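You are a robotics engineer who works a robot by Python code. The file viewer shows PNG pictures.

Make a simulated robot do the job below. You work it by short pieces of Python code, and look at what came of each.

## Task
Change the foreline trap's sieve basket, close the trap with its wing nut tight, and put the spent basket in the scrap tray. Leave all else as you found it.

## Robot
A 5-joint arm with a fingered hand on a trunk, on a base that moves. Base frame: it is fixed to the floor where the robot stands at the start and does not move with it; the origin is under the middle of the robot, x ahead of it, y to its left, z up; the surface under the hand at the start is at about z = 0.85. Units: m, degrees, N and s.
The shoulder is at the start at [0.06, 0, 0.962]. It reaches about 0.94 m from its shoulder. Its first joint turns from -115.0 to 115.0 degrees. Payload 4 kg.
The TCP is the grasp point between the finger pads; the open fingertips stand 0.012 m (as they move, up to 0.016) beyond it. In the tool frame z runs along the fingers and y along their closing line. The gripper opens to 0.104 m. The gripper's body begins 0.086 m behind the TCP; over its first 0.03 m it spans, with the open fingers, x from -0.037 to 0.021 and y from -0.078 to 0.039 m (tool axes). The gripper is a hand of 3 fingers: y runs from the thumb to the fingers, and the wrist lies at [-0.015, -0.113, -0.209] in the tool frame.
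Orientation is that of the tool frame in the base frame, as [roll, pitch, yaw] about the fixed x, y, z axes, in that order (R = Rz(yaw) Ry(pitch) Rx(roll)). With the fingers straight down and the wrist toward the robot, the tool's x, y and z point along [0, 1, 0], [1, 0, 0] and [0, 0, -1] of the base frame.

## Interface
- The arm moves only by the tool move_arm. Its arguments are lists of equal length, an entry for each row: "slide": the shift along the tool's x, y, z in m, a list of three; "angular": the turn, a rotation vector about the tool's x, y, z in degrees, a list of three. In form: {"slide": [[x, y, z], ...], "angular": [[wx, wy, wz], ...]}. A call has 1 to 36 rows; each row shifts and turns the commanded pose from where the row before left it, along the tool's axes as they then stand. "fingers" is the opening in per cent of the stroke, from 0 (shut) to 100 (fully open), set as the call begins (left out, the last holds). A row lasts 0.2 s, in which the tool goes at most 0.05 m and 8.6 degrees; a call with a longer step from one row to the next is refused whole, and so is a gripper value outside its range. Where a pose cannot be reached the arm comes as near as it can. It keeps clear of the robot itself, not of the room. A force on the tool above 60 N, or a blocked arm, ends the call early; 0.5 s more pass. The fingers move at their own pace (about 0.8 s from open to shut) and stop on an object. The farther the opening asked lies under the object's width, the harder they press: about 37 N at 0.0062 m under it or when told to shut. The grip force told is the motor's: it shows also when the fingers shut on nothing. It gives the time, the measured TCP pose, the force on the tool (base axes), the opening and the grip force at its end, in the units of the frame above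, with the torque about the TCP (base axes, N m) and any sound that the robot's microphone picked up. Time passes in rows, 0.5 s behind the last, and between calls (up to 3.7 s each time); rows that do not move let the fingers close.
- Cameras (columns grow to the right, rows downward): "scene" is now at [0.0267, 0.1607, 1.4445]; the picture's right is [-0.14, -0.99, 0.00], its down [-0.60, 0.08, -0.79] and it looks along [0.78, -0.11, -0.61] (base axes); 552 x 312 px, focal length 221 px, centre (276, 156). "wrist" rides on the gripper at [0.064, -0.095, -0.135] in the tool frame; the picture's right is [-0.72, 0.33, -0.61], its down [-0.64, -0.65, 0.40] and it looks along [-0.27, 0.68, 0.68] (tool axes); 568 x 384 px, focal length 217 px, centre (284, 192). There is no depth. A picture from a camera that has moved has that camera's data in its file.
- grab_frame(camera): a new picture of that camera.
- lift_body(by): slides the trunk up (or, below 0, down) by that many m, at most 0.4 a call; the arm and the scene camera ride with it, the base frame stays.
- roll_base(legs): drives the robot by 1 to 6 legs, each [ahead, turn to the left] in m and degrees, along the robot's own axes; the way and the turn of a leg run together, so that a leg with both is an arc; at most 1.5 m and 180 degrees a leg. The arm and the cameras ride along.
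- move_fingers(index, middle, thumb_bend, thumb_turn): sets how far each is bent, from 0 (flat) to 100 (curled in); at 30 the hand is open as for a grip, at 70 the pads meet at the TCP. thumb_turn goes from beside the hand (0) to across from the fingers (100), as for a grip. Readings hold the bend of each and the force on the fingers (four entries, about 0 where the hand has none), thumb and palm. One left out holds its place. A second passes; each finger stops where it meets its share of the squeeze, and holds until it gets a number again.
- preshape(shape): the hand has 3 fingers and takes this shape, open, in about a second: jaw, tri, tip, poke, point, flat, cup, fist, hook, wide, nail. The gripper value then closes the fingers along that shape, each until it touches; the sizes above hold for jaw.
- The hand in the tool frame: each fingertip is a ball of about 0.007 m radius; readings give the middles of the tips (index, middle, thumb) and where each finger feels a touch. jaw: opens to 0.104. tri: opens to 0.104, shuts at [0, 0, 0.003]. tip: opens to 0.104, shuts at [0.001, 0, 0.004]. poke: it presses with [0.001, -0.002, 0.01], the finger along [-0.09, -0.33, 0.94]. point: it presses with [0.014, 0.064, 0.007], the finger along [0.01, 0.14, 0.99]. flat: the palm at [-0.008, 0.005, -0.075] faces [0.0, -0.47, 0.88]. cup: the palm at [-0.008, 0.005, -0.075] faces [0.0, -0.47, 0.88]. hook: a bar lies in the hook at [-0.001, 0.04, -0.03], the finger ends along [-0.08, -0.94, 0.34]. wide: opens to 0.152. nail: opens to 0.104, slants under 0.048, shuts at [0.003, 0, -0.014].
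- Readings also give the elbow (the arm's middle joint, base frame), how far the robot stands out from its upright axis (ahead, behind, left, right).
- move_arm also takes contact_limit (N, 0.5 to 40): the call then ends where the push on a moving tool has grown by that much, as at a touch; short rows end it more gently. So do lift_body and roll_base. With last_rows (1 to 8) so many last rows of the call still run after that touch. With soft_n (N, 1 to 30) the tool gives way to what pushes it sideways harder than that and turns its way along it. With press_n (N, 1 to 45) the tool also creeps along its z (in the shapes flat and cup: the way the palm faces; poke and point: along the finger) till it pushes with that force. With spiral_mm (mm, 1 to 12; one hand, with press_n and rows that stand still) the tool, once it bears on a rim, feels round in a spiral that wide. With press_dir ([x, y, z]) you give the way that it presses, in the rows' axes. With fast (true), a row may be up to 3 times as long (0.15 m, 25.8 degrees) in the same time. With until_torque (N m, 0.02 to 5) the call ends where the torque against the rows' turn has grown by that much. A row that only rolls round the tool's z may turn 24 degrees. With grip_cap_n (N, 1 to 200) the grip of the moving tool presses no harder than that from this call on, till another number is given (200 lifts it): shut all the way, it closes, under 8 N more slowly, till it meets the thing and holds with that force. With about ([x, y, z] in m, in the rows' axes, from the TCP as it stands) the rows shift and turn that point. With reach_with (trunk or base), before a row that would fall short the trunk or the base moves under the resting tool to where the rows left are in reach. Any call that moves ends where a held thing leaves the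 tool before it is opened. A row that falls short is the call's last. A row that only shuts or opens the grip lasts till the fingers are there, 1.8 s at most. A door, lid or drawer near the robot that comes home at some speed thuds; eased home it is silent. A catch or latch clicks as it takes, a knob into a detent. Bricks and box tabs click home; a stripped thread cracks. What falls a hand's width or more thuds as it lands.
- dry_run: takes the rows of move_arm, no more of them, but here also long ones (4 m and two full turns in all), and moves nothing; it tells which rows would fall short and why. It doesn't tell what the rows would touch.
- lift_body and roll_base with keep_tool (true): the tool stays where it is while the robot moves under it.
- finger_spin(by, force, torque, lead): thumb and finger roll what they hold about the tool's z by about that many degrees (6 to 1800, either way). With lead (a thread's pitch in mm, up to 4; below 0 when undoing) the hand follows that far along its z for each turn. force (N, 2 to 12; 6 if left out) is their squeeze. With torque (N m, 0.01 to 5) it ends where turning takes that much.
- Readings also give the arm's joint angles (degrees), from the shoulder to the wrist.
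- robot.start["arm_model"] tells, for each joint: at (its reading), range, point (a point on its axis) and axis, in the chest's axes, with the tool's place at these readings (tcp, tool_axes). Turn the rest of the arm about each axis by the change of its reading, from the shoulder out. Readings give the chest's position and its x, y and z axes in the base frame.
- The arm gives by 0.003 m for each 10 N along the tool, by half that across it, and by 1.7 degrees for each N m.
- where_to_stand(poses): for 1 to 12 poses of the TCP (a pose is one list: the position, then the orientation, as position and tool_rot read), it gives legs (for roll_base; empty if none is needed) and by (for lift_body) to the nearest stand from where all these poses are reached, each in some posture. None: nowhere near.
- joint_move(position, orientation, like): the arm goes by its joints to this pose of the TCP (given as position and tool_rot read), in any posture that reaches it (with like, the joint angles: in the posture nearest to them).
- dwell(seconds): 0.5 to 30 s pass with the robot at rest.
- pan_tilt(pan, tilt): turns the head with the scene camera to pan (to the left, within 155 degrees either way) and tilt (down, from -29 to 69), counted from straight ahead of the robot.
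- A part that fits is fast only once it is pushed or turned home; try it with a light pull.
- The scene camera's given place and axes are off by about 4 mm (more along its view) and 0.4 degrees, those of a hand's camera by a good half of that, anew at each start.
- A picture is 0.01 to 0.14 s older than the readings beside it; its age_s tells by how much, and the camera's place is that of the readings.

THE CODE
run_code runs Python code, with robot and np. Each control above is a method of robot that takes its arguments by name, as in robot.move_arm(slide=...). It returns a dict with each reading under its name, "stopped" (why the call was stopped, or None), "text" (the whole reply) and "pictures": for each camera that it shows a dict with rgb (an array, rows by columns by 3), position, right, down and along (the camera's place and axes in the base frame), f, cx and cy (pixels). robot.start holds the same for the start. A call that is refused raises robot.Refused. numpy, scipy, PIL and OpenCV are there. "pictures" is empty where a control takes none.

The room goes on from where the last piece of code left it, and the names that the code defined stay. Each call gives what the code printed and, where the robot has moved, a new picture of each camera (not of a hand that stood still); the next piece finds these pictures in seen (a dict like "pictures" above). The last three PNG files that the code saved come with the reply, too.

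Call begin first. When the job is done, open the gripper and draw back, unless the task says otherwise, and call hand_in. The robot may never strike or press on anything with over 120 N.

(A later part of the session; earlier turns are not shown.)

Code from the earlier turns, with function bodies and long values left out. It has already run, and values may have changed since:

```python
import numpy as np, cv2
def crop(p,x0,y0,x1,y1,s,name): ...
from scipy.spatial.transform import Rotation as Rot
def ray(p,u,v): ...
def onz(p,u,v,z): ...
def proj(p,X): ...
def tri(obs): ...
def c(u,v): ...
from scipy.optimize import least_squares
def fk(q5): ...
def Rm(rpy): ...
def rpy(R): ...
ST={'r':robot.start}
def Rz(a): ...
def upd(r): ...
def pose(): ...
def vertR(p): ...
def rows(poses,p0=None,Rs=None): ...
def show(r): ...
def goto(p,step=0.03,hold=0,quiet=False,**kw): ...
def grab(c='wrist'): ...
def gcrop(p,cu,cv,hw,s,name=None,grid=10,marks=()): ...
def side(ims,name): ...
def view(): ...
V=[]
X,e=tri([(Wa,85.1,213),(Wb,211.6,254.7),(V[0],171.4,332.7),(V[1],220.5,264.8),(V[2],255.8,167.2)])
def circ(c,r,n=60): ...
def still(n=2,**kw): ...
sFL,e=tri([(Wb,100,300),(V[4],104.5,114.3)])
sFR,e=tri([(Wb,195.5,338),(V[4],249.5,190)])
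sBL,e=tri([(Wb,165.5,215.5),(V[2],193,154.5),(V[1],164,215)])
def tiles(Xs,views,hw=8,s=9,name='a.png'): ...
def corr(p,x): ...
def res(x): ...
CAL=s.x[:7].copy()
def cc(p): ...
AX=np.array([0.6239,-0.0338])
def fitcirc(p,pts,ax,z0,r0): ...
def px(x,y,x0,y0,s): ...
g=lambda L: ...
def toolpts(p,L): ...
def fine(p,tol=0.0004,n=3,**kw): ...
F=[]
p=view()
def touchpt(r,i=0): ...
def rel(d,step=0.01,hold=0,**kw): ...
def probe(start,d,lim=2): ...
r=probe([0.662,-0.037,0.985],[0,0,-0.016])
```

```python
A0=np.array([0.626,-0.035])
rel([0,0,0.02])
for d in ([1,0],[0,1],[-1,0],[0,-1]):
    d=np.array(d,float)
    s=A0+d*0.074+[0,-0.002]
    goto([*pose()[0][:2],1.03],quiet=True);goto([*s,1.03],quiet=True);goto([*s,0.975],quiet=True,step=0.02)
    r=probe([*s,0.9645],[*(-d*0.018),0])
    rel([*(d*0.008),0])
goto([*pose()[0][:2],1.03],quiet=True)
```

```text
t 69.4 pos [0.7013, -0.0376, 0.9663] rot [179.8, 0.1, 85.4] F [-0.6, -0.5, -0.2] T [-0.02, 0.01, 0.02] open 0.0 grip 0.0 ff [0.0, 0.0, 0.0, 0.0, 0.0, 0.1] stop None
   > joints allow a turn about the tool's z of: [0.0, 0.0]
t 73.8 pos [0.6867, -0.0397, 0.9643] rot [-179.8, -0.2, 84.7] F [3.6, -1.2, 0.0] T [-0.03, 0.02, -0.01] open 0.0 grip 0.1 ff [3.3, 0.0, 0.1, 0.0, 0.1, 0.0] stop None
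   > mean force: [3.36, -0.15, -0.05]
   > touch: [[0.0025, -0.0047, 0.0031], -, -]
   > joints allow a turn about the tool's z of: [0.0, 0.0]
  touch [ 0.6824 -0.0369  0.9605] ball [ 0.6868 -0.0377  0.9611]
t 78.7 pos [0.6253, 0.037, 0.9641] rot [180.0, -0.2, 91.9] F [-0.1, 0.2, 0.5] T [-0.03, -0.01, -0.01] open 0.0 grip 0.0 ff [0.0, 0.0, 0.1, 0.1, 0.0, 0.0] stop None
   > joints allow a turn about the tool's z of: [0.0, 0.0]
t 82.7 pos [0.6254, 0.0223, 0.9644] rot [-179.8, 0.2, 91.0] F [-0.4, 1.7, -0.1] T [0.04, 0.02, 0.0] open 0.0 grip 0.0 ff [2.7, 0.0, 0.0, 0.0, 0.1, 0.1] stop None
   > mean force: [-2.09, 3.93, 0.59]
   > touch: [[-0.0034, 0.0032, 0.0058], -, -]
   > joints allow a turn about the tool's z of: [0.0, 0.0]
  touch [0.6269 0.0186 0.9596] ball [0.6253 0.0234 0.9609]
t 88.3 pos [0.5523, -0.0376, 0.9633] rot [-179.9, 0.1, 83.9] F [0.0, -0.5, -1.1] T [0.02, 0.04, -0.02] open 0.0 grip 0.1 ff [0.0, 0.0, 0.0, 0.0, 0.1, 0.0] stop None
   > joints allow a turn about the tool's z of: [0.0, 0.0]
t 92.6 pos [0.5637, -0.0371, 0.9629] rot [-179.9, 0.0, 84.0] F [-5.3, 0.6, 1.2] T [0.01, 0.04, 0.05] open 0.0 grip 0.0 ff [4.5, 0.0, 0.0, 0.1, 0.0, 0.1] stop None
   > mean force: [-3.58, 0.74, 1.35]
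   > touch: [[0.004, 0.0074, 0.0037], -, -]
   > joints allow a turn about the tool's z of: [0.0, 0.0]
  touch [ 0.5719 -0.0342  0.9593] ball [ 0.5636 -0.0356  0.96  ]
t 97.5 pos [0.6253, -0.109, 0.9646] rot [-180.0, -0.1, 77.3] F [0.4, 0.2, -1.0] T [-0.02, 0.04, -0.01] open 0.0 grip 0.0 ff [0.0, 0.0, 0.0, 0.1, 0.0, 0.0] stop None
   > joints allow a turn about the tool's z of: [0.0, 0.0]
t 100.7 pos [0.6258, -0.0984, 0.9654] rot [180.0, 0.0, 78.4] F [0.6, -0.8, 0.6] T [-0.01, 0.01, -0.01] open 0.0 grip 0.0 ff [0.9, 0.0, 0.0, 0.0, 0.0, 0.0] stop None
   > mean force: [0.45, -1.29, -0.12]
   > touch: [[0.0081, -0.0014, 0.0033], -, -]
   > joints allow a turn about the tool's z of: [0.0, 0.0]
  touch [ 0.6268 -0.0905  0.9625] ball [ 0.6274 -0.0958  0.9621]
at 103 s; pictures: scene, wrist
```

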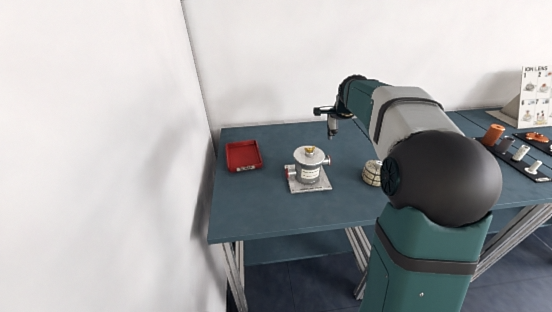

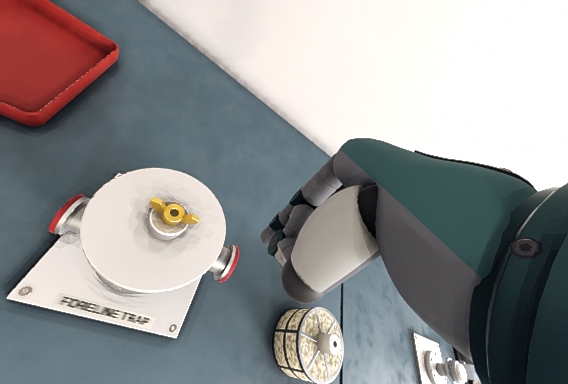

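```python
A=np.array([0.627,-0.0359])
def res2(x): return np.r_[res(x),(x[16:19]-[*A,0.9905])/0.0004]
s=least_squares(res2,s.x if hasattr(s,'x') else np.r_[CAL,sFL,sFR,sBL,X,[0.5791,-0.2825,0.9358]],x_scale=0.001);print(s.x[:3],np.degrees(s.x[3:6]),s.x[6]);print(s.x[7:].reshape(-1,3));print(np.round(s.fun[:-10]*.5,1).std())
CAL=s.x[:7].copy();BH=s.x[19:22].copy()
POKE=np.array([0.002,0.0018,0.003])
def fp(ang,rad,zb):
    b=np.array([A[0]+rad*np.cos(np.radians(ang)),A[1]+rad*np.sin(np.radians(ang)),zb])
    return b-vertR(b)@POKE
def arc(a0,a1,rad,z0,z1=None,da=12,**kw):
    z1=z0 if z1 is None else z1
    n=int(np.ceil(abs(a1-a0)/da));ps=[fp(a0+(a1-a0)*(i+1)/n,rad,z0+(z1-z0)*(i+1)/n) for i in range(n)]
    sl,an=rows([(q,vertR(q)) for q in ps])
    r=upd(robot.move_arm(slide=sl,angular=an,**kw));return r
def fang():
    t,R=pose();b=t+R@POKE;d=b[:2]-A;return np.degrees(np.arctan2(d[1],d[0])),np.linalg.norm(d),b[2]
goto(fp(20,0.017,1.02),quiet=True)
r=goto(fp(20,0.017,0.992),step=0.005,contact_limit=4);r=fine(fp(20,0.017,0.9915),n=2)
r=arc(20,65,0.017,0.9915,da=5,contact_limit=3);show(r);print(fang(),r['fingertips'])
gcrop(cc(view()),275,235,50,10,'a.png')
```

```text
[0.0023 0.0003 0.0032] [ 0.1458 -0.2454 -0.2387] -0.0008349581903168456
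[[ 0.5604  0.0317  0.8589]
 [ 0.5593 -0.1022  0.8599]
 [ 0.6943  0.0309  0.8597]
 [ 0.6267 -0.0358  0.9905]
 [ 0.5801 -0.2852  0.9348]]
0.5336804426010145
t 105.3 pos [0.6408, -0.0307, 0.9935] rot [-179.9, 0.1, 85.5] F [-0.1, 0.2, 0.0] T [0.02, -0.01, -0.01] open 0.0 grip 0.2 ff [0.1, 0.0, 0.0, 0.1, 0.0, 0.1] stop None
   > joints allow a turn about the tool's z of: [0.0, 0.0]
t 106.3 pos [0.64, -0.0317, 0.9934] rot [179.4, -0.4, 85.0] F [0.6, 0.0, 0.0] T [-0.01, -0.01, -0.01] open 0.0 grip 0.0 ff [0.1, 0.0, 0.0, 0.0, 0.0, 0.1] stop None
   > joints allow a turn about the tool's z of: [0.0, 0.0]
t 108.6 pos [0.6327, -0.0218, 0.9968] rot [-179.5, 0.0, 86.2] F [-0.5, -0.4, 0.0] T [-0.03, 0.01, 0.02] open 0.0 grip 0.1 ff [0.0, 0.0, 0.1, 0.1, 0.1, 0.1] stop None
   > joints allow a turn about the tool's z of: [0.0, 0.0]
(np.float64(64.55476608091499), np.float64(0.01769447798405653), np.float64(0.9937844064669105)) [[0.0025, 0.0011, 0.0039], [-0.0089, -0.0038, -0.0473], [0.0062, -0.0026, -0.0407]]
crop origin 225 185 scale 10
at 109 s; pictures: scene, wrist, a.png
```

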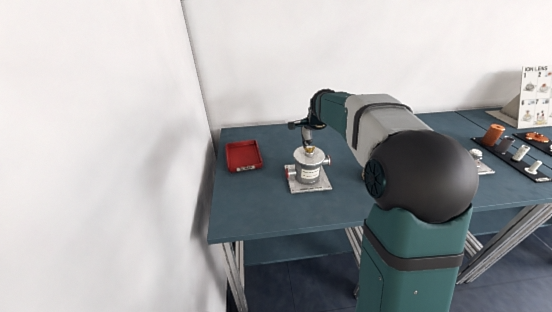

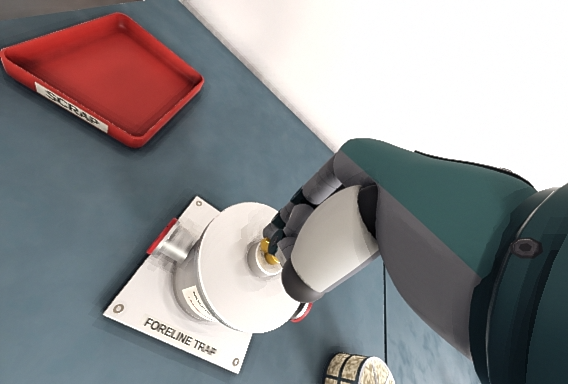

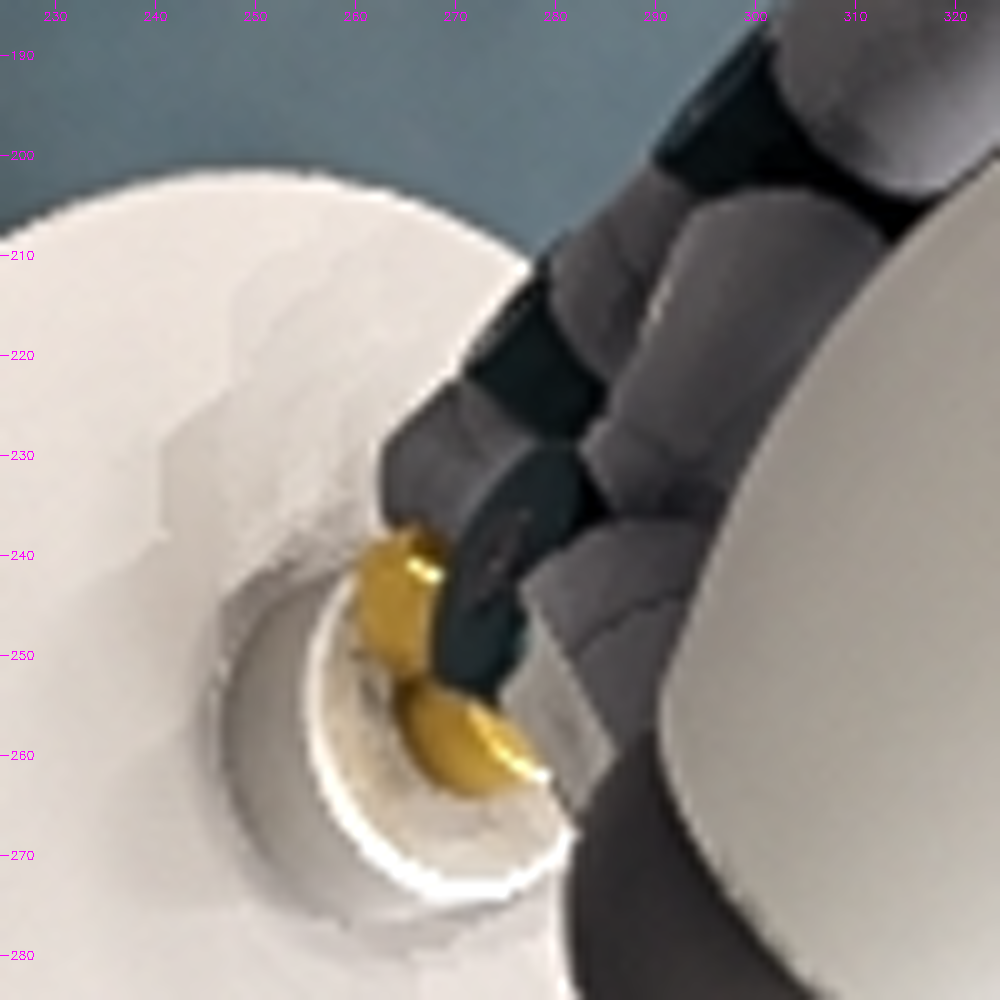

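```python
CMD={'p':pose()[0]+[0,0,-0.001],'R':vertR(pose()[0])}
def sync():
    CMD['p'],CMD['R']=pose()
def path(poses,blend=0.2,**kw):
    sl,an=rows(poses,CMD['p'],CMD['R'])
    r=upd(robot.move_arm(slide=sl,angular=an,**kw))
    if r['stopped'] or 'press_n' in kw or 'soft_n' in kw: sync()
    else:
        p,R=poses[-1];pm,Rmm=pose()
        if np.linalg.norm(r['wrist_force'])>3: blend=0
        CMD['p']=p+blend*(pm-p);CMD['R']=R@Rot.from_rotvec(blend*Rot.from_matrix(R.T@Rmm).as_rotvec()).as_matrix()
    return r
def goto(p,step=0.03,hold=0,quiet=False,**kw):
    p=np.array(p,float);p0,Rs=CMD['p'],CMD['R']
    n=max(1,int(np.ceil(np.linalg.norm(p-p0)/step)))
    ang=np.degrees(np.linalg.norm(Rot.from_matrix(Rs.T@vertR(p)).as_rotvec()))
    n=min(36-hold,max(n,int(np.ceil(ang/5))))
    ps=[p0+(p-p0)*(i+1)/n for i in range(n)]+[p]*hold
    r=path([(q,vertR(q)) for q in ps],**kw)
    if not quiet: show(r)
    return r
def rel(d,step=0.01,hold=0,quiet=True,**kw):
    return goto(CMD['p']+np.array(d),step=step,hold=hold,quiet=quiet,**kw)
def arc(a0,a1,rad,z0,z1=None,da=12,hold=0,**kw):
    z1=z0 if z1 is None else z1
    n=int(np.ceil(abs(a1-a0)/da));ps=[fp(a0+(a1-a0)*(i+1)/n,rad,z0+(z1-z0)*(i+1)/n) for i in range(n)]
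    ps+=[ps[-1]]*hold
    return path([(q,vertR(q)) for q in ps],**kw)
def mf(r): return np.array(r.get('mean force',r['wrist_force']))
def brief(r): print('t',r['t'],'pos',r['position'],'F',mf(r),'ff',r['finger forces'],'ang,r,z',np.array(fang()),'tip',r['fingertips'][0],'touch',r.get('touch',[None])[0],r['stopped'])
a=60
r=goto(fp(a,0.017,0.9915),quiet=True,hold=2);brief(r)
for i in range(8):
    r=arc(a,a+6,0.017,0.9915,hold=2);a+=6;brief(r)
    if np.linalg.norm(mf(r))>25:break
gcrop(cc(view()),275,235,50,10,'a.png')
```

```text
t 109.6 pos [0.6341, -0.0234, 0.9946] F [-0.12  0.11  0.45] ff [0.4, 0.0, 0.0, 0.1, 0.0, 0.0] ang,r,z [57.9018  0.017   0.9916] tip [0.002, 0.0013, 0.0023] touch [0.002, -0.0048, 0.0025] None
t 110.3 pos [0.6318, -0.0242, 0.9954] F [ 2.68 -0.33  0.18] ff [2.3, 0.0, 0.1, 0.0, 0.1, 0.1] ang,r,z [63.6747  0.0151  0.9924] tip [0.002, 0.0013, 0.0023] touch [0.0014, -0.0039, 0.0029] None
t 111.1 pos [0.6304, -0.0222, 0.9942] F [ 3.   -0.8   0.74] ff [2.9, 0.0, 0.0, 0.1, 0.0, 0.0] ang,r,z [71.1574  0.0165  0.9912] tip [0.002, -0.0005, 0.0032] touch [0.0004, -0.0053, 0.0031] None
t 112.0 pos [0.6291, -0.0216, 0.9934] F [ 2.88 -0.59 -0.26] ff [2.4, 0.1, 0.0, 0.0, 0.1, 0.0] ang,r,z [76.0864  0.0167  0.9904] tip [0.002, -0.0005, 0.0032] touch [0.001, -0.0052, 0.0023] None
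t 113.1 pos [0.6278, -0.0203, 0.9954] F [ 2.34 -0.45 -0.54] ff [1.6, 0.0, 0.0, 0.1, 0.1, 0.1] ang,r,z [81.1937  0.0177  0.9924] tip [0.0021, 0.0007, 0.0031] touch [-0.0002, -0.0042, 0.0037] None
t 113.8 pos [0.6259, -0.0199, 0.9954] F [ 1.95  0.42 -0.15] ff [1.6, 0.1, 0.0, 0.0, 0.1, 0.0] ang,r,z [87.3962  0.0179  0.9924] tip [0.0017, 0.0035, 0.004] touch [0.0, -0.0014, 0.004] None
t 114.5 pos [0.6241, -0.0214, 0.9953] F [2.96 1.52 1.17] ff [2.7, 0.1, 0.1, 0.0, 0.1, 0.0] ang,r,z [93.3686  0.0164  0.9923] tip [0.0023, 0.0039, 0.0045] touch [-0.0011, -0.0012, 0.0038] None
t 115.6 pos [0.6218, -0.0214, 0.9951] F [2.68 1.43 1.36] ff [2.9, 0.1, 0.1, 0.1, 0.0, 0.0] ang,r,z [101.2748   0.0167   0.9921] tip [0.0024, 0.0037, 0.0045] touch [-0.0002, -0.0005, 0.004] None
t 116.3 pos [0.6198, -0.0228, 0.994] F [2.57 2.22 1.21] ff [3.0, 0.0, 0.0, 0.0, 0.1, 0.0] ang,r,z [109.3695   0.0159   0.991 ] tip [0.0024, 0.0037, 0.0045] touch [-0.0023, -0.0011, 0.0039] None
crop origin 225 185 scale 10
at 116 s; pictures: scene, wrist, a.png
```

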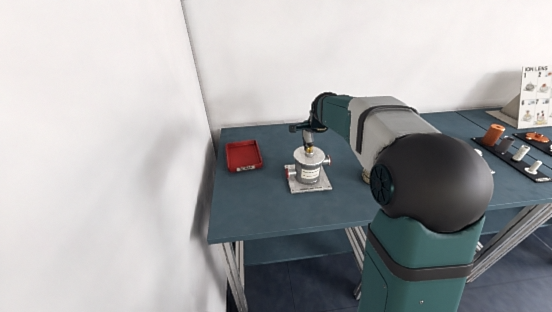

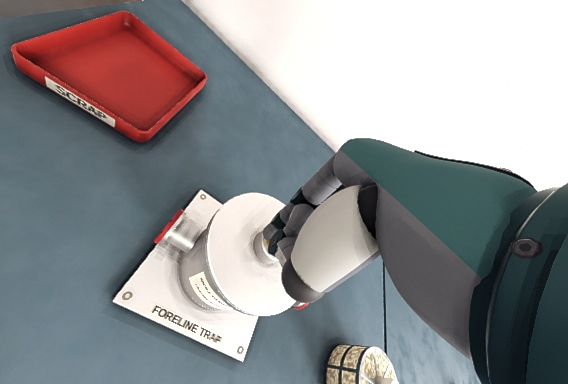

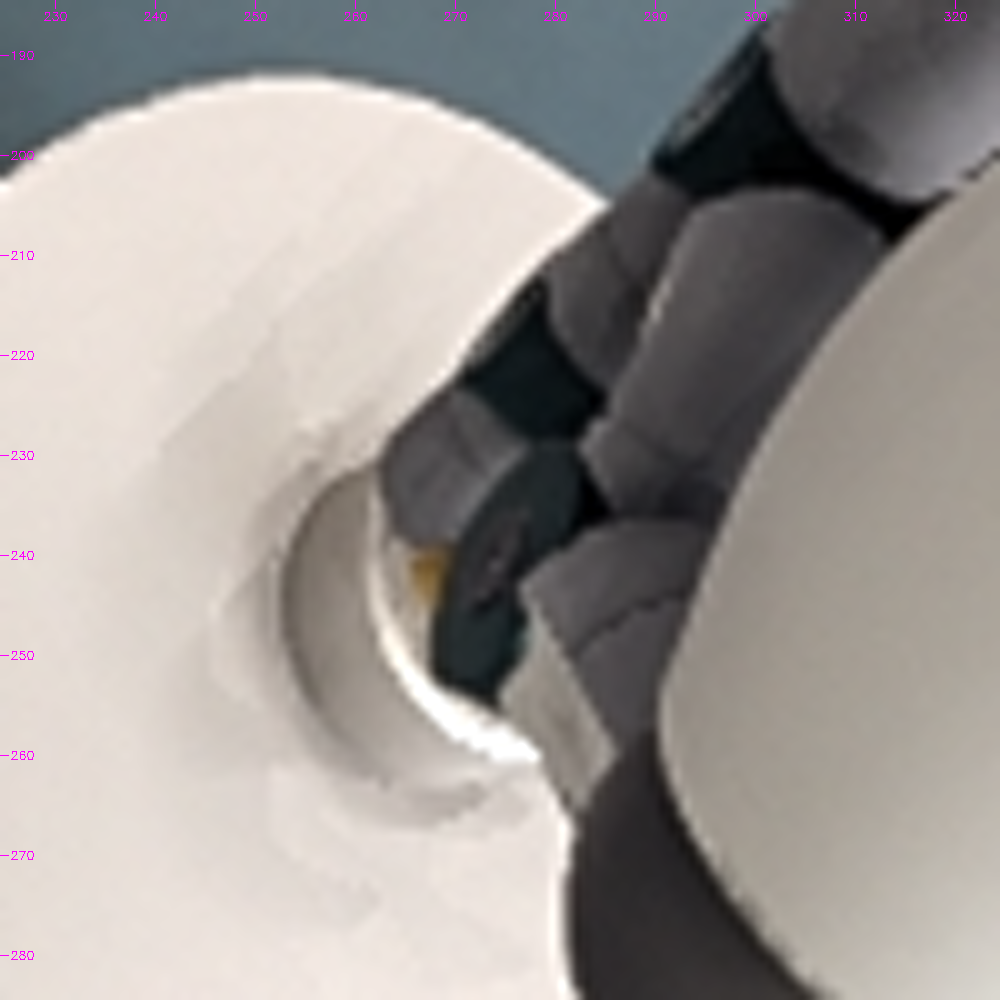

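```python
for i in range(6):
    r=arc(a,a+22,0.017,0.9915,hold=2);a+=22;brief(r)
    if np.linalg.norm(mf(r))>15:break
arc(a,a-10,0.017,0.9915)
rel([0,0,0.025])
def look(q=[0.60,-0.085,1.02],name='a.png',hw=30,s=14,zc=0.988,marks=()):
    goto(q,hold=2,quiet=True);p=cc(view())
    gcrop(p,*proj(p,[*A,zc]),hw,s,name,marks=marks);return p
def nutmarks(z,ang):
    w=[[A[0]+k*0.018*np.cos(np.radians(ang)),A[1]+k*0.018*np.sin(np.radians(ang)),z+0.006] for k in (1,-1)]
    return [circ([*A,z],.0075),circ([*A,0.9795],.015)]+w
P1=look(marks=nutmarks(0.9905,90))
```

```text
t 117.2 pos [0.6141, -0.0265, 0.9948] F [2.25 2.53 1.4 ] ff [3.4, 0.0, 0.1, 0.0, 0.1, 0.0] ang,r,z [134.2178   0.0157   0.9918] tip [0.0024, 0.0037, 0.0045] touch [-0.0031, 0.0018, 0.0031] None
t 118.4 pos [0.6095, -0.0292, 0.994] F [ 1.48  2.85 -0.37] ff [2.9, 0.0, 0.1, 0.0, 0.0, 0.0] ang,r,z [151.2068   0.0177   0.991 ] tip [0.0024, 0.0037, 0.0045] touch [-0.0053, 0.0035, 0.0063] None
t 119.3 pos [0.6077, -0.035, 0.9941] F [ 0.35  3.57 -0.31] ff [3.3, 0.0, 0.0, 0.0, 0.1, 0.0] ang,r,z [171.0761   0.0175   0.9911] tip [0.002, 0.0018, 0.0038] touch [-0.0029, 0.0095, 0.0028] None
t 120.6 pos [0.6078, -0.0414, 0.9947] F [-1.32  2.23  0.28] ff [2.5, 0.0, 0.0, 0.1, 0.0, 0.0] ang,r,z [-167.863     0.0176    0.9917] tip [0.0015, 0.0026, 0.0044] touch [-0.0024, 0.0092, 0.002] None
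t 121.7 pos [0.6091, -0.0461, 0.9946] F [-2.35  2.37  0.1 ] ff [2.3, 0.0, 0.0, 0.0, 0.0, 0.0] ang,r,z [-152.0849    0.018     0.9916] tip [0.0015, 0.0026, 0.0044] touch [0.0021, 0.0111, -0.0039] None
t 122.9 pos [0.6161, -0.053, 0.994] F [-2.35  0.8   1.03] ff [2.8, 0.0, 0.1, 0.0, 0.1, 0.0] ang,r,z [-120.0537    0.0177    0.991 ] tip [0.0019, 0.0016, 0.0041] touch [0.0045, 0.0098, -0.0018] None
crop origin 185 165 scale 14
at 126 s; pictures: scene, wrist, a.png
```

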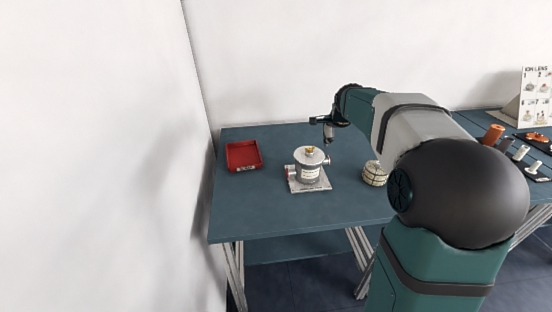

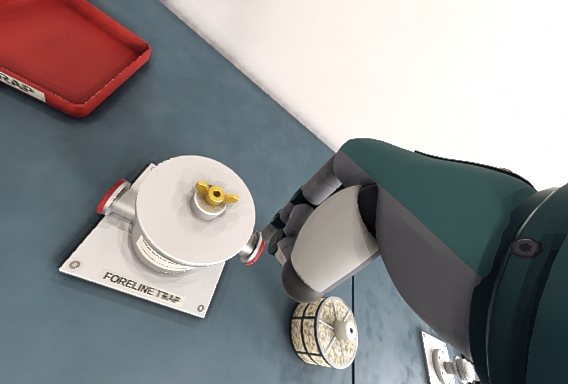

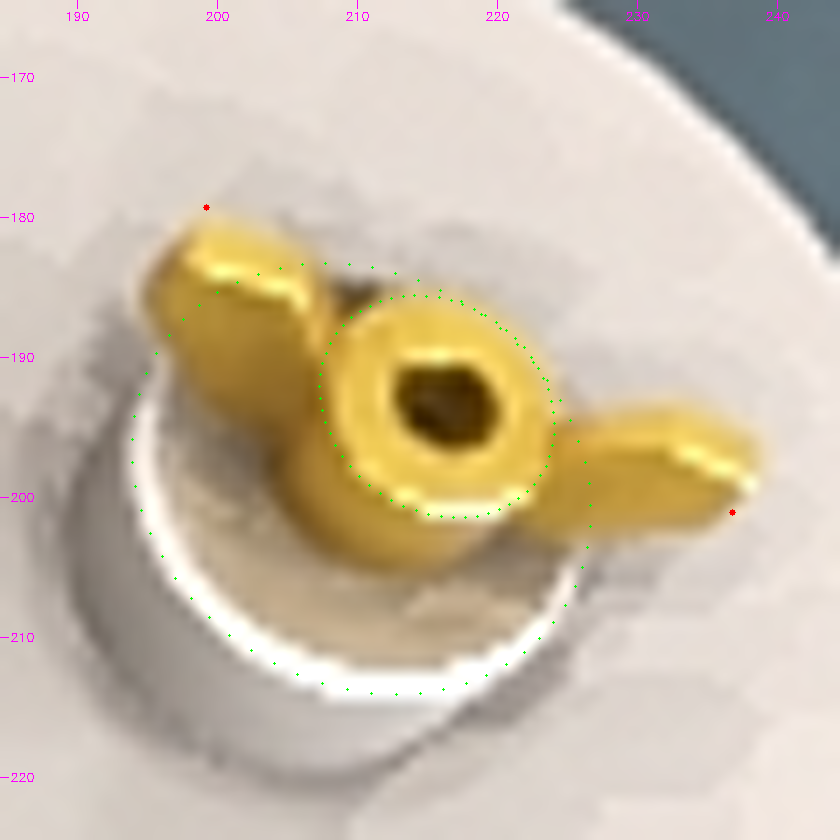

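```python
def sideview():
    goto([*CMD['p'][:2],max(1.03,CMD['p'][2])],quiet=True)
    goto([0.52,-0.11,1.03],quiet=True);goto([0.5206,-0.1105,0.9487],hold=2,quiet=True);p=cc(view())
    goto([0.52,-0.11,1.03],quiet=True);return p
SV1=sideview();SV0=cc(V[5])
def rect(p,c,w=0.03,h=0.03,res=0.0001):
    # image of the vertical plane through c that faces the camera
    o=np.array(p['position']);n=np.array(c[:2])-o[:2];n/=np.linalg.norm(n);e=np.array([n[1],-n[0],0])
    xs=np.arange(-w,w,res);zs=np.arange(h,-h,-res)
    P=np.array(c)[None,None]+xs[None,:,None]*e+zs[:,None,None]*np.array([0,0,1.])
    d=P-o;z=d@p['along'];u=p['cx']+p['f']*(d@p['right'])/z;v=p['cy']+p['f']*(d@p['down'])/z
    im=cv2.remap(np.asarray(p['rgb']).astype(np.uint8),u.astype(np.float32),v.astype(np.float32),cv2.INTER_CUBIC).copy()
    for zz in np.arange(np.ceil((c[2]-h)/0.005)*0.005,c[2]+h,0.005):
        y=int((c[2]+h-zz)/res);cv2.line(im,(0,y),(25,y),(255,0,255),1);cv2.putText(im,'%.3f'%zz,(27,y+4),0,.4,(255,0,255),1)
        for x in range(80,im.shape[1],20): cv2.circle(im,(x,y),0,(0,255,0),-1)
    cv2.line(im,(int(w/res),0),(int(w/res),25),(255,0,255),1);cv2.line(im,(int(w/res),im.shape[0]-25),(int(w/res),im.shape[0]),(255,0,255),1)
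    return im
side([rect(SV0,[*A,0.98]),rect(SV1,[*A,0.98])],'a.png')
```

```text
at 129 s; pictures: scene, wrist, a.png
```

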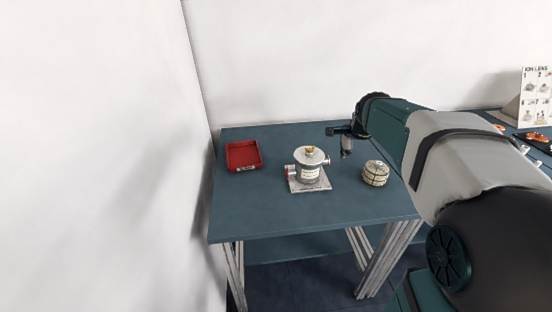

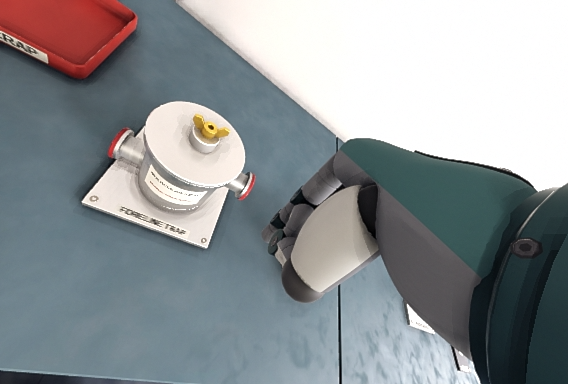

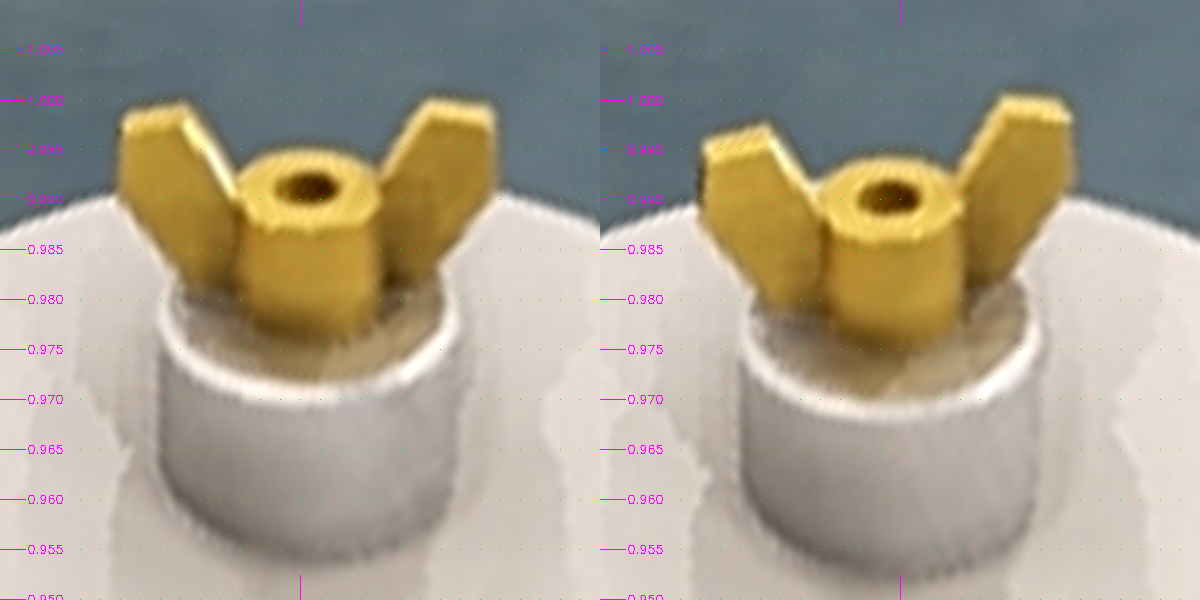

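```python
def zb(a): return 0.9912+0.001*(a-58)/360
LOG=[]
def twirl(a0,a1,step=12,rad=0.0168,zf=zb,fmin=0.7,fmax=9,grace=0):
    a=a0;sg=np.sign(a1-a0);out=[];k=0
    while (a1-a)*sg>0.01:
        b=a+sg*min(step,abs(a1-a))
        r=arc(a,b,rad,zf(a),zf(b),da=step/2+.01);a=b;k+=1
        f=r['finger forces'][0];out.append(f);LOG.append((a,f,r['wrist_force'],fang()))
        if 'sound' in r['text'] : print(r['text'])
        if (f<fmin and k>grace) or f>fmax or r['stopped']:
            print('halt at',a);brief(r);break
    print(a,out);return a
goto(fp(225,0.0168,1.02),quiet=True)
goto(fp(225,0.0168,zb(225)+0.012),quiet=True)
r=goto(fp(225,0.0168,zb(225)),step=0.004,contact_limit=3);
a=twirl(225,242+360,grace=2)
```

```text
t 132.7 pos [0.613, -0.049, 0.9949] rot [180.0, 0.0, 83.3] F [0.2, 0.6, -1.0] T [0.01, 0.0, -0.03] open 0.0 grip 0.0 ff [0.0, 0.0, 0.1, 0.0, 0.1, 0.0] stop None
   > joints allow a turn about the tool's z of: [0.0, 0.0]
halt at 345
t 141.5 pos [0.6415, -0.0443, 0.9951] F [-1.9 -7.1  1.8] ff [12.4, 0.1, 0.0, 0.0, 0.1, 0.0] ang,r,z [-21.8007   0.0178   0.9921] tip [0.0047, -0.0099, -0.003] touch [0.006, -0.0072, 0.003] None
345 [0.0, 1.1, 2.9, 2.7, 2.5, 1.1, 3.5, 4.1, 4.3, 12.4]
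at 141 s; pictures: scene, wrist
```

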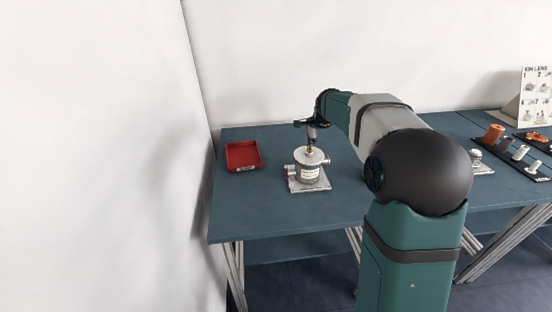

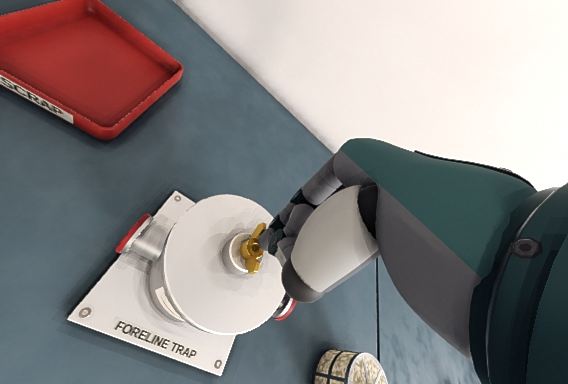

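```python
print(ST['r']['bend'])
im1=gcrop(cc(view()),265,245,40,7)
for l in LOG: print(l)
r=arc(345,325,0.019,0.993);brief(r);print(r['bend'])
r=rel([0,0,0.02]);brief(r);print(r['bend'])
goto([0.62,-0.075,1.03],hold=2,quiet=True);p=cc(view())
side([im1,gcrop(p,*proj(p,[*A,0.988]),40,7,marks=nutmarks(0.9915,0))],'a.png')
```

```text
[75.0, 93.0, 100.0, 100.0]
crop origin 225 205 scale 7
(np.int64(237), 0.0, [1.6, 0.5, -0.4], (np.float64(-119.5901681169636), np.float64(0.016942238150306977), np.float64(0.991503495225992)))
(np.int64(249), 1.1, [-1.9, 0.3, 0.7], (np.float64(-113.09402330602317), np.float64(0.01699452620421733), np.float64(0.991803495225992)))
(np.int64(261), 2.9, [-2.4, 0.1, 1.5], (np.float64(-100.1219542522152), np.float64(0.01801825651717434), np.float64(0.9931)))
(np.int64(273), 2.7, [-3.1, -0.4, 1.8], (np.float64(-87.29185008974306), np.float64(0.017652340734174217), np.float64(0.9932034952259919)))
(np.int64(285), 2.5, [-1.1, -1.8, 1.1], (np.float64(-72.66991647093184), np.float64(0.0168998003629351), np.float64(0.9924034952259919)))
(np.int64(297), 1.1, [0.2, -1.4, 0.8], (np.float64(-62.93246477848759), np.float64(0.017437337130992707), np.float64(0.991006999579857)))
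(np.int64(309), 3.5, [-2.2, -2.9, 1.5], (np.float64(-53.46286589477288), np.float64(0.016827164034960415), np.float64(0.9915)))
(np.int64(321), 4.1, [-2.3, -3.5, 0.7], (np.float64(-42.46563405564068), np.float64(0.017647901512340053), np.float64(0.990703495225992)))
(np.int64(333), 4.3, [-0.6, -4.2, 1.2], (np.float64(-30.064378873684873), np.float64(0.018368349127190785), np.float64(0.9916968629782016)))
(np.int64(345), 12.4, [-1.9, -7.1, 1.8], (np.float64(-21.80069138788606), np.float64(0.01775372859967865), np.float64(0.9920933768955078)))
t 142.4 pos [0.6428, -0.0501, 0.9945] F [-0.3  0.3  0.1] ff [0.0, 0.1, 0.0, 0.0, 0.1, 0.0] ang,r,z [-34.8953   0.0217   0.9915] tip [0.0014, -0.0006, 0.002] touch None None
[72.0, 93.0, 100.0, 100.0]
t 143.4 pos [0.6417, -0.048, 1.0142] F [ 0.2 -0.4 -0.4] ff [0.0, 0.1, 0.0, 0.0, 0.1, 0.1] ang,r,z [-31.702    0.0196   1.0112] tip [0.0022, -0.0004, 0.0029] touch None None
[71.0, 93.0, 100.0, 100.0]
crop origin 173 181 scale 7
at 144 s; pictures: scene, wrist, a.png
```

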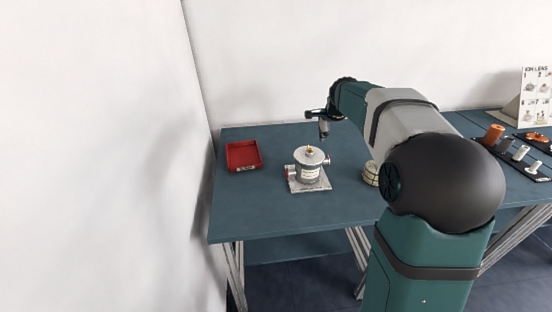

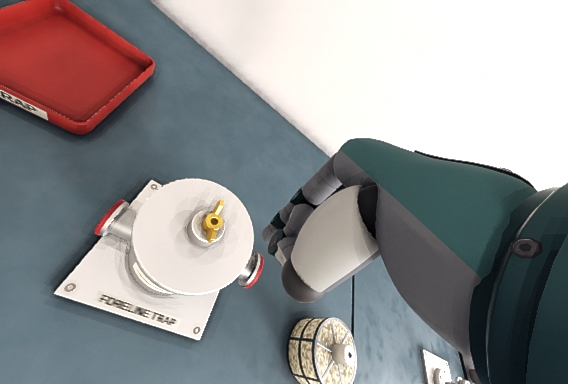

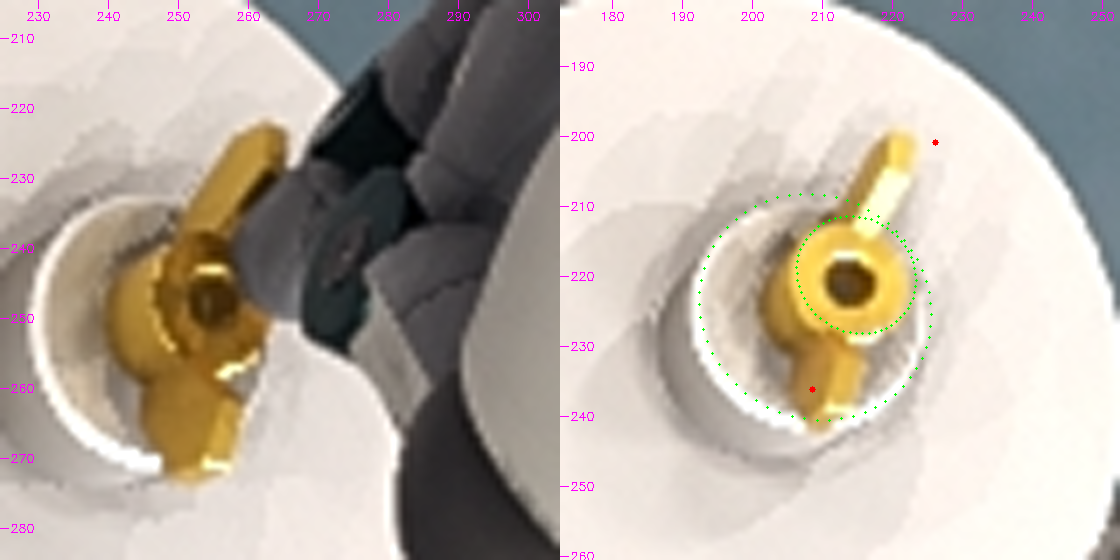

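```python
NUT={'turned':278.}   # degrees undone from the closed state
def zn(): return 0.9912+0.001*NUT['turned']/360
def stroke(w0,w1,step=12):
    # push the wing that stands at w0 to w1 (anticlockwise)
    z=zn();a0=w0-36-16
    goto(fp(a0,0.0175,max(z+0.02,fang()[2])),quiet=True)
    goto(fp(a0,0.0175,z+0.016),quiet=True)
    r=goto(fp(a0,0.0172,z),step=0.004,contact_limit=3,quiet=True)
    if r['stopped']: show(r);return False
    a=twirl(a0,w1-36,step=step,zf=lambda a:z+0.001*(a-a0)/360,grace=2,fmin=0.5)
    NUT['turned']+=a+36-w0
    if a!=w1-36: return False
    arc(a,a-10,0.0172,zn());rel([0,0,0.02]);print('turned',NUT['turned']);return True
ok=stroke(8,210)
if ok: ok=stroke(30,210)
if ok: P1=look(marks=nutmarks(0.9905+NUT['turned']/360e3,30))
```

```text
174 [0.0, 0.1, 2.5, 2.7, 2.5, 2.2, 2.5, 2.2, 2.0, 2.4, 2.4, 2.6, 2.5, 1.8, 2.3, 2.6, 4.0, 4.3, 3.2]
turned 480.0
174 [0.1, 1.7, 2.5, 2.3, 2.7, 2.3, 1.4, 2.4, 2.1, 2.0, 2.4, 2.5, 2.8, 2.8, 2.9, 3.9, 3.6]
turned 660.0
crop origin 188 164 scale 14
at 182 s; pictures: scene, wrist, a.png
```

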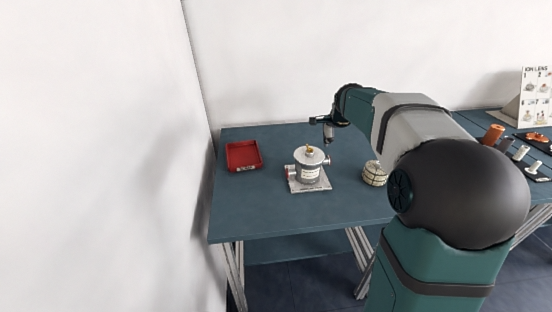

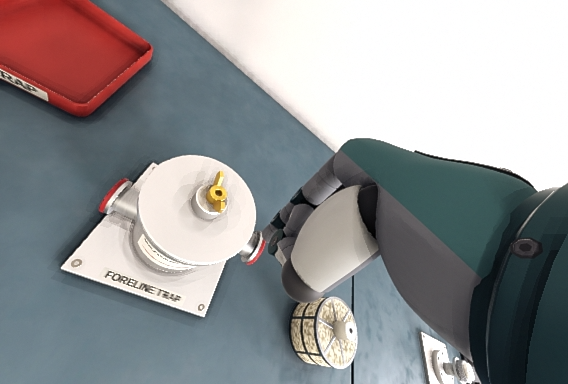

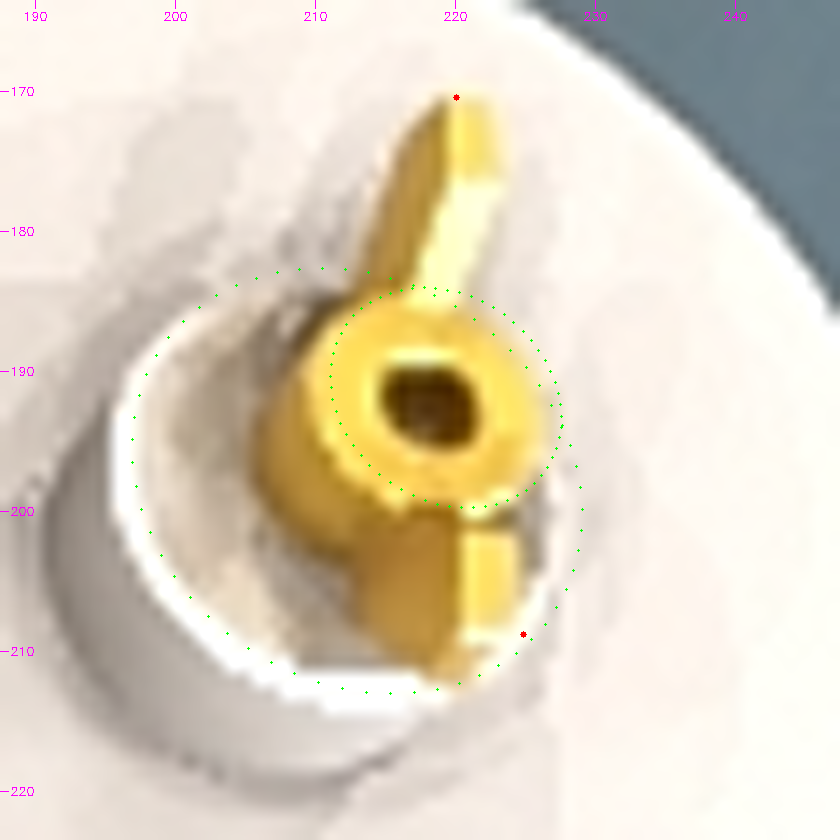

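```python
NUT['turned']=655.
SV2=sideview()
side([rect(SV0,[*A,0.98]),rect(SV2,[*A,0.98])],'a.png')
goto([0.6652,-0.0703,1.0403],hold=2,quiet=True);p=cc(view())
side([gcrop(cc(V[-1]),*proj(cc(V[-1]),[*A,.99]),12,25),gcrop(p,*proj(p,[*A,.992]),12,25)],'b.png')
```

```text
crop origin 176 263 scale 25
crop origin 178 263 scale 25
at 188 s; pictures: scene, wrist, a.png, b.png
```

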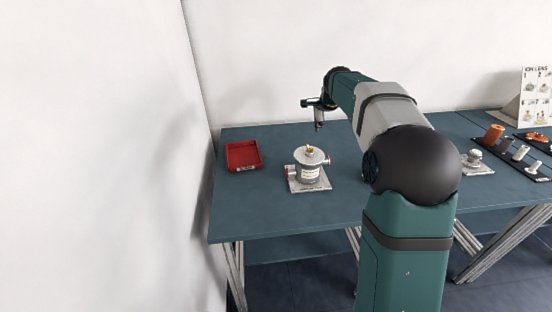

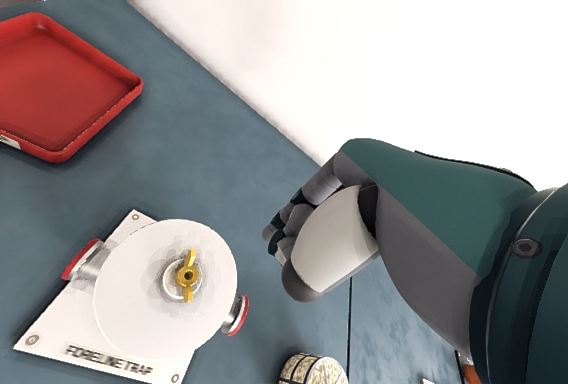

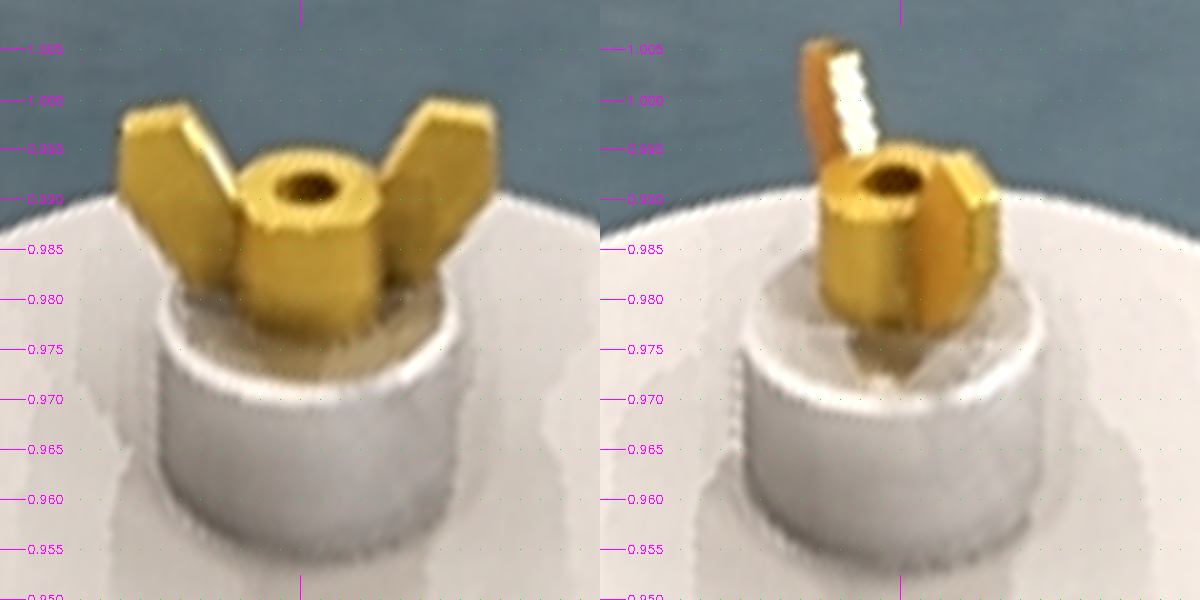

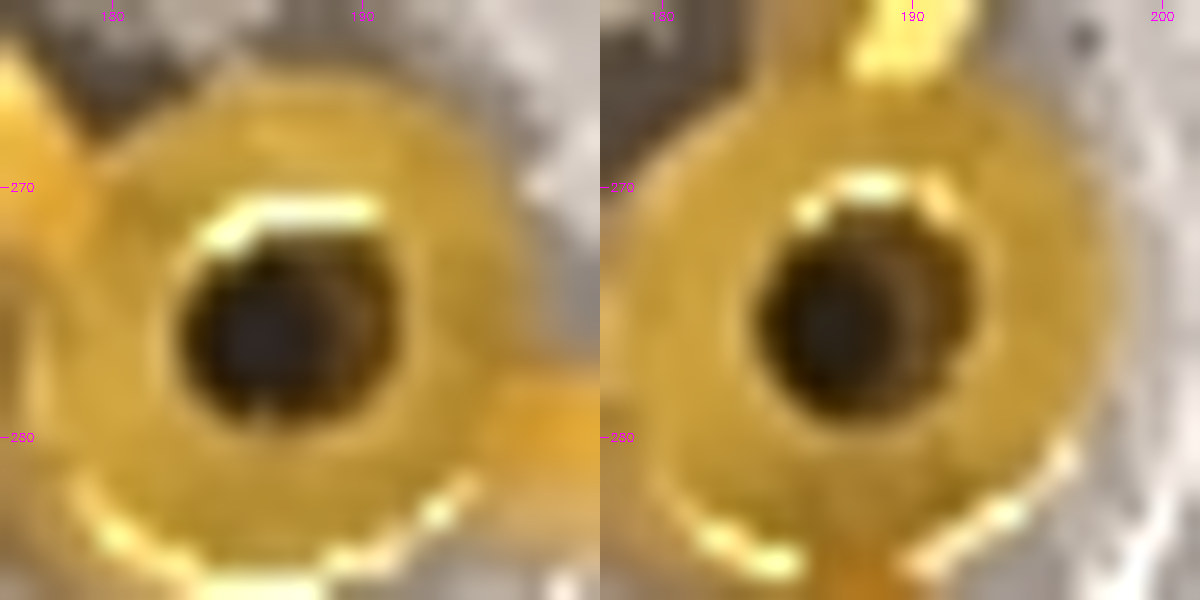

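```python
NUT['turned']=661.
for i in range(3):
    ok=stroke(30,210)
    if not ok: break
if ok: P1=look(marks=nutmarks(0.9905+NUT['turned']/360e3,24))
else: gcrop(cc(view()),275,235,50,10,'a.png')
```

```text
174 [0.0, 1.5, 2.3, 2.1, 2.4, 2.4, 2.4, 2.2, 2.1, 2.1, 2.8, 2.5, 2.5, 2.5, 3.0, 3.5, 3.3]
turned 841.0
174 [0.0, 1.7, 2.6, 2.5, 2.4, 2.4, 2.2, 2.2, 2.2, 2.2, 2.3, 2.3, 1.9, 2.0, 2.4, 3.7, 3.4]
turned 1021.0
174 [0.0, 1.7, 2.3, 2.5, 2.5, 2.4, 1.6, 2.2, 2.3, 2.1, 2.0, 2.2, 2.5, 2.3, 3.2, 1.8, 1.5]
turned 1201.0
crop origin 185 165 scale 14
at 243 s; pictures: scene, wrist, a.png
```

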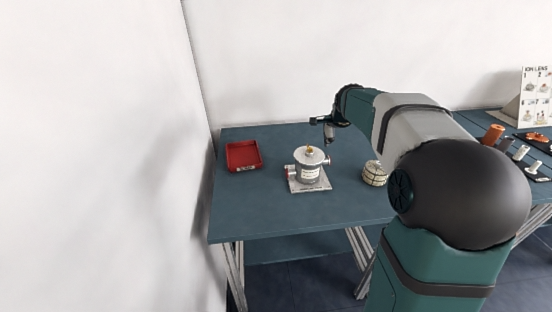

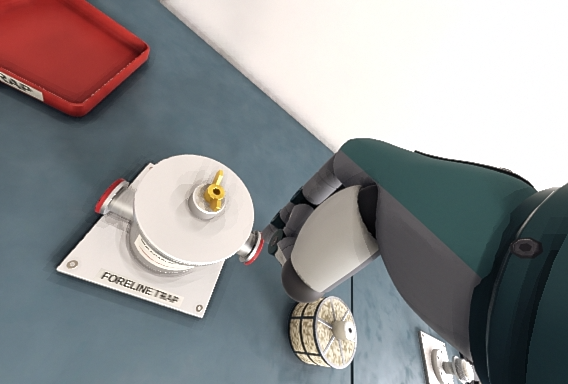

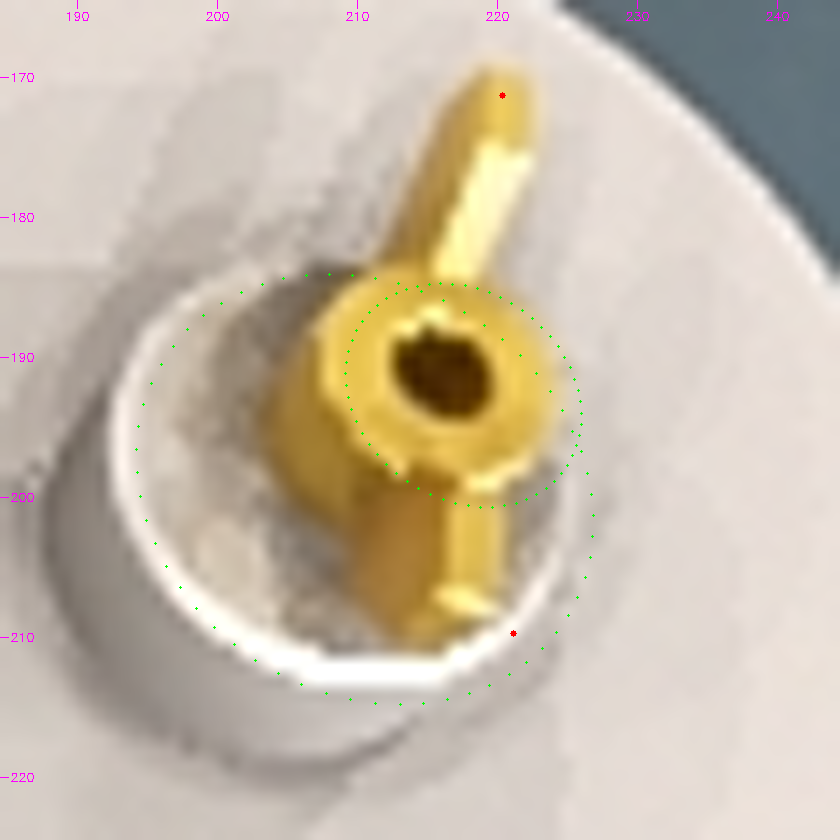

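```python
for l in LOG[-5:]: print(l)
z=zn();a0=-22
goto(fp(a0,0.0175,z+0.03),quiet=True);goto(fp(a0,0.0175,z+0.016),quiet=True)
r=goto(fp(a0,0.0172,z),step=0.004,contact_limit=3)
a=twirl(a0,14,step=6,zf=lambda a:z,fmin=-1,fmax=4)
for l in LOG[-6:]: print(l)
gcrop(cc(view()),265,245,40,12,'a.png')
```

```text
(np.int64(134), 2.5, [1.8, 2.8, 0.3], (np.float64(133.4774324473806), np.float64(0.01580089690454377), np.float64(0.9950930369741962)))
(np.int64(146), 2.3, [1.3, 1.5, -1.2], (np.float64(137.86220824613514), np.float64(0.01707807775589657), np.float64(0.9951933768955078)))
(np.int64(158), 3.2, [1.1, 3.8, 0.5], (np.float64(154.94508623220028), np.float64(0.01639009654326288), np.float64(0.9955933768955079)))
(np.int64(170), 1.8, [-0.2, 1.6, -0.3], (np.float64(168.38434124263165), np.float64(0.017500719875231413), np.float64(0.994686432216798)))
(np.int64(174), 1.5, [-1.2, 0.6, 0.7], (np.float64(173.13612986280964), np.float64(0.016949650520476523), np.float64(0.9955968629782016)))
t 245.8 pos [0.6416, -0.0454, 0.9985] rot [179.9, 0.0, 84.0] F [0.2, -0.7, 1.2] T [0.01, 0.0, 0.01] open 0.0 grip 0.0 ff [0.0, 0.1, 0.0, 0.0, 0.1, 0.0] stop None
   > joints allow a turn about the tool's z of: [0.0, 0.0]
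14 [0.0, 0.1, 2.2, 2.4, 2.4, 2.2]
(np.int64(-16), 0.0, [0.0, -0.1, 0.5], (np.float64(-20.75321581676308), np.float64(0.01860530342533152), np.float64(0.9943031461603187)))
(np.int64(-10), 0.1, [0.3, -1.1, 0.4], (np.float64(-12.827773473078876), np.float64(0.017936269989829803), np.float64(0.9951031461603187)))
(np.int64(-4), 2.2, [-0.9, -3.1, 0.4], (np.float64(-8.418164360992678), np.float64(0.018286130140622827), np.float64(0.9949066413815189)))
(np.int64(2), 2.4, [-0.2, -2.1, 0.7], (np.float64(-1.241113580088555), np.float64(0.017086747940858855), np.float64(0.9955066413815189)))
(np.int64(8), 2.4, [0.1, -3.2, -0.6], (np.float64(5.6831397683849465), np.float64(0.017555760389288216), np.float64(0.9958031461603187)))
(np.int64(14), 2.2, [1.1, -2.5, -0.3], (np.float64(12.242911120180917), np.float64(0.018589021319256733), np.float64(0.9947031461603187)))
crop origin 225 205 scale 12
at 250 s; pictures: scene, wrist, a.png
```

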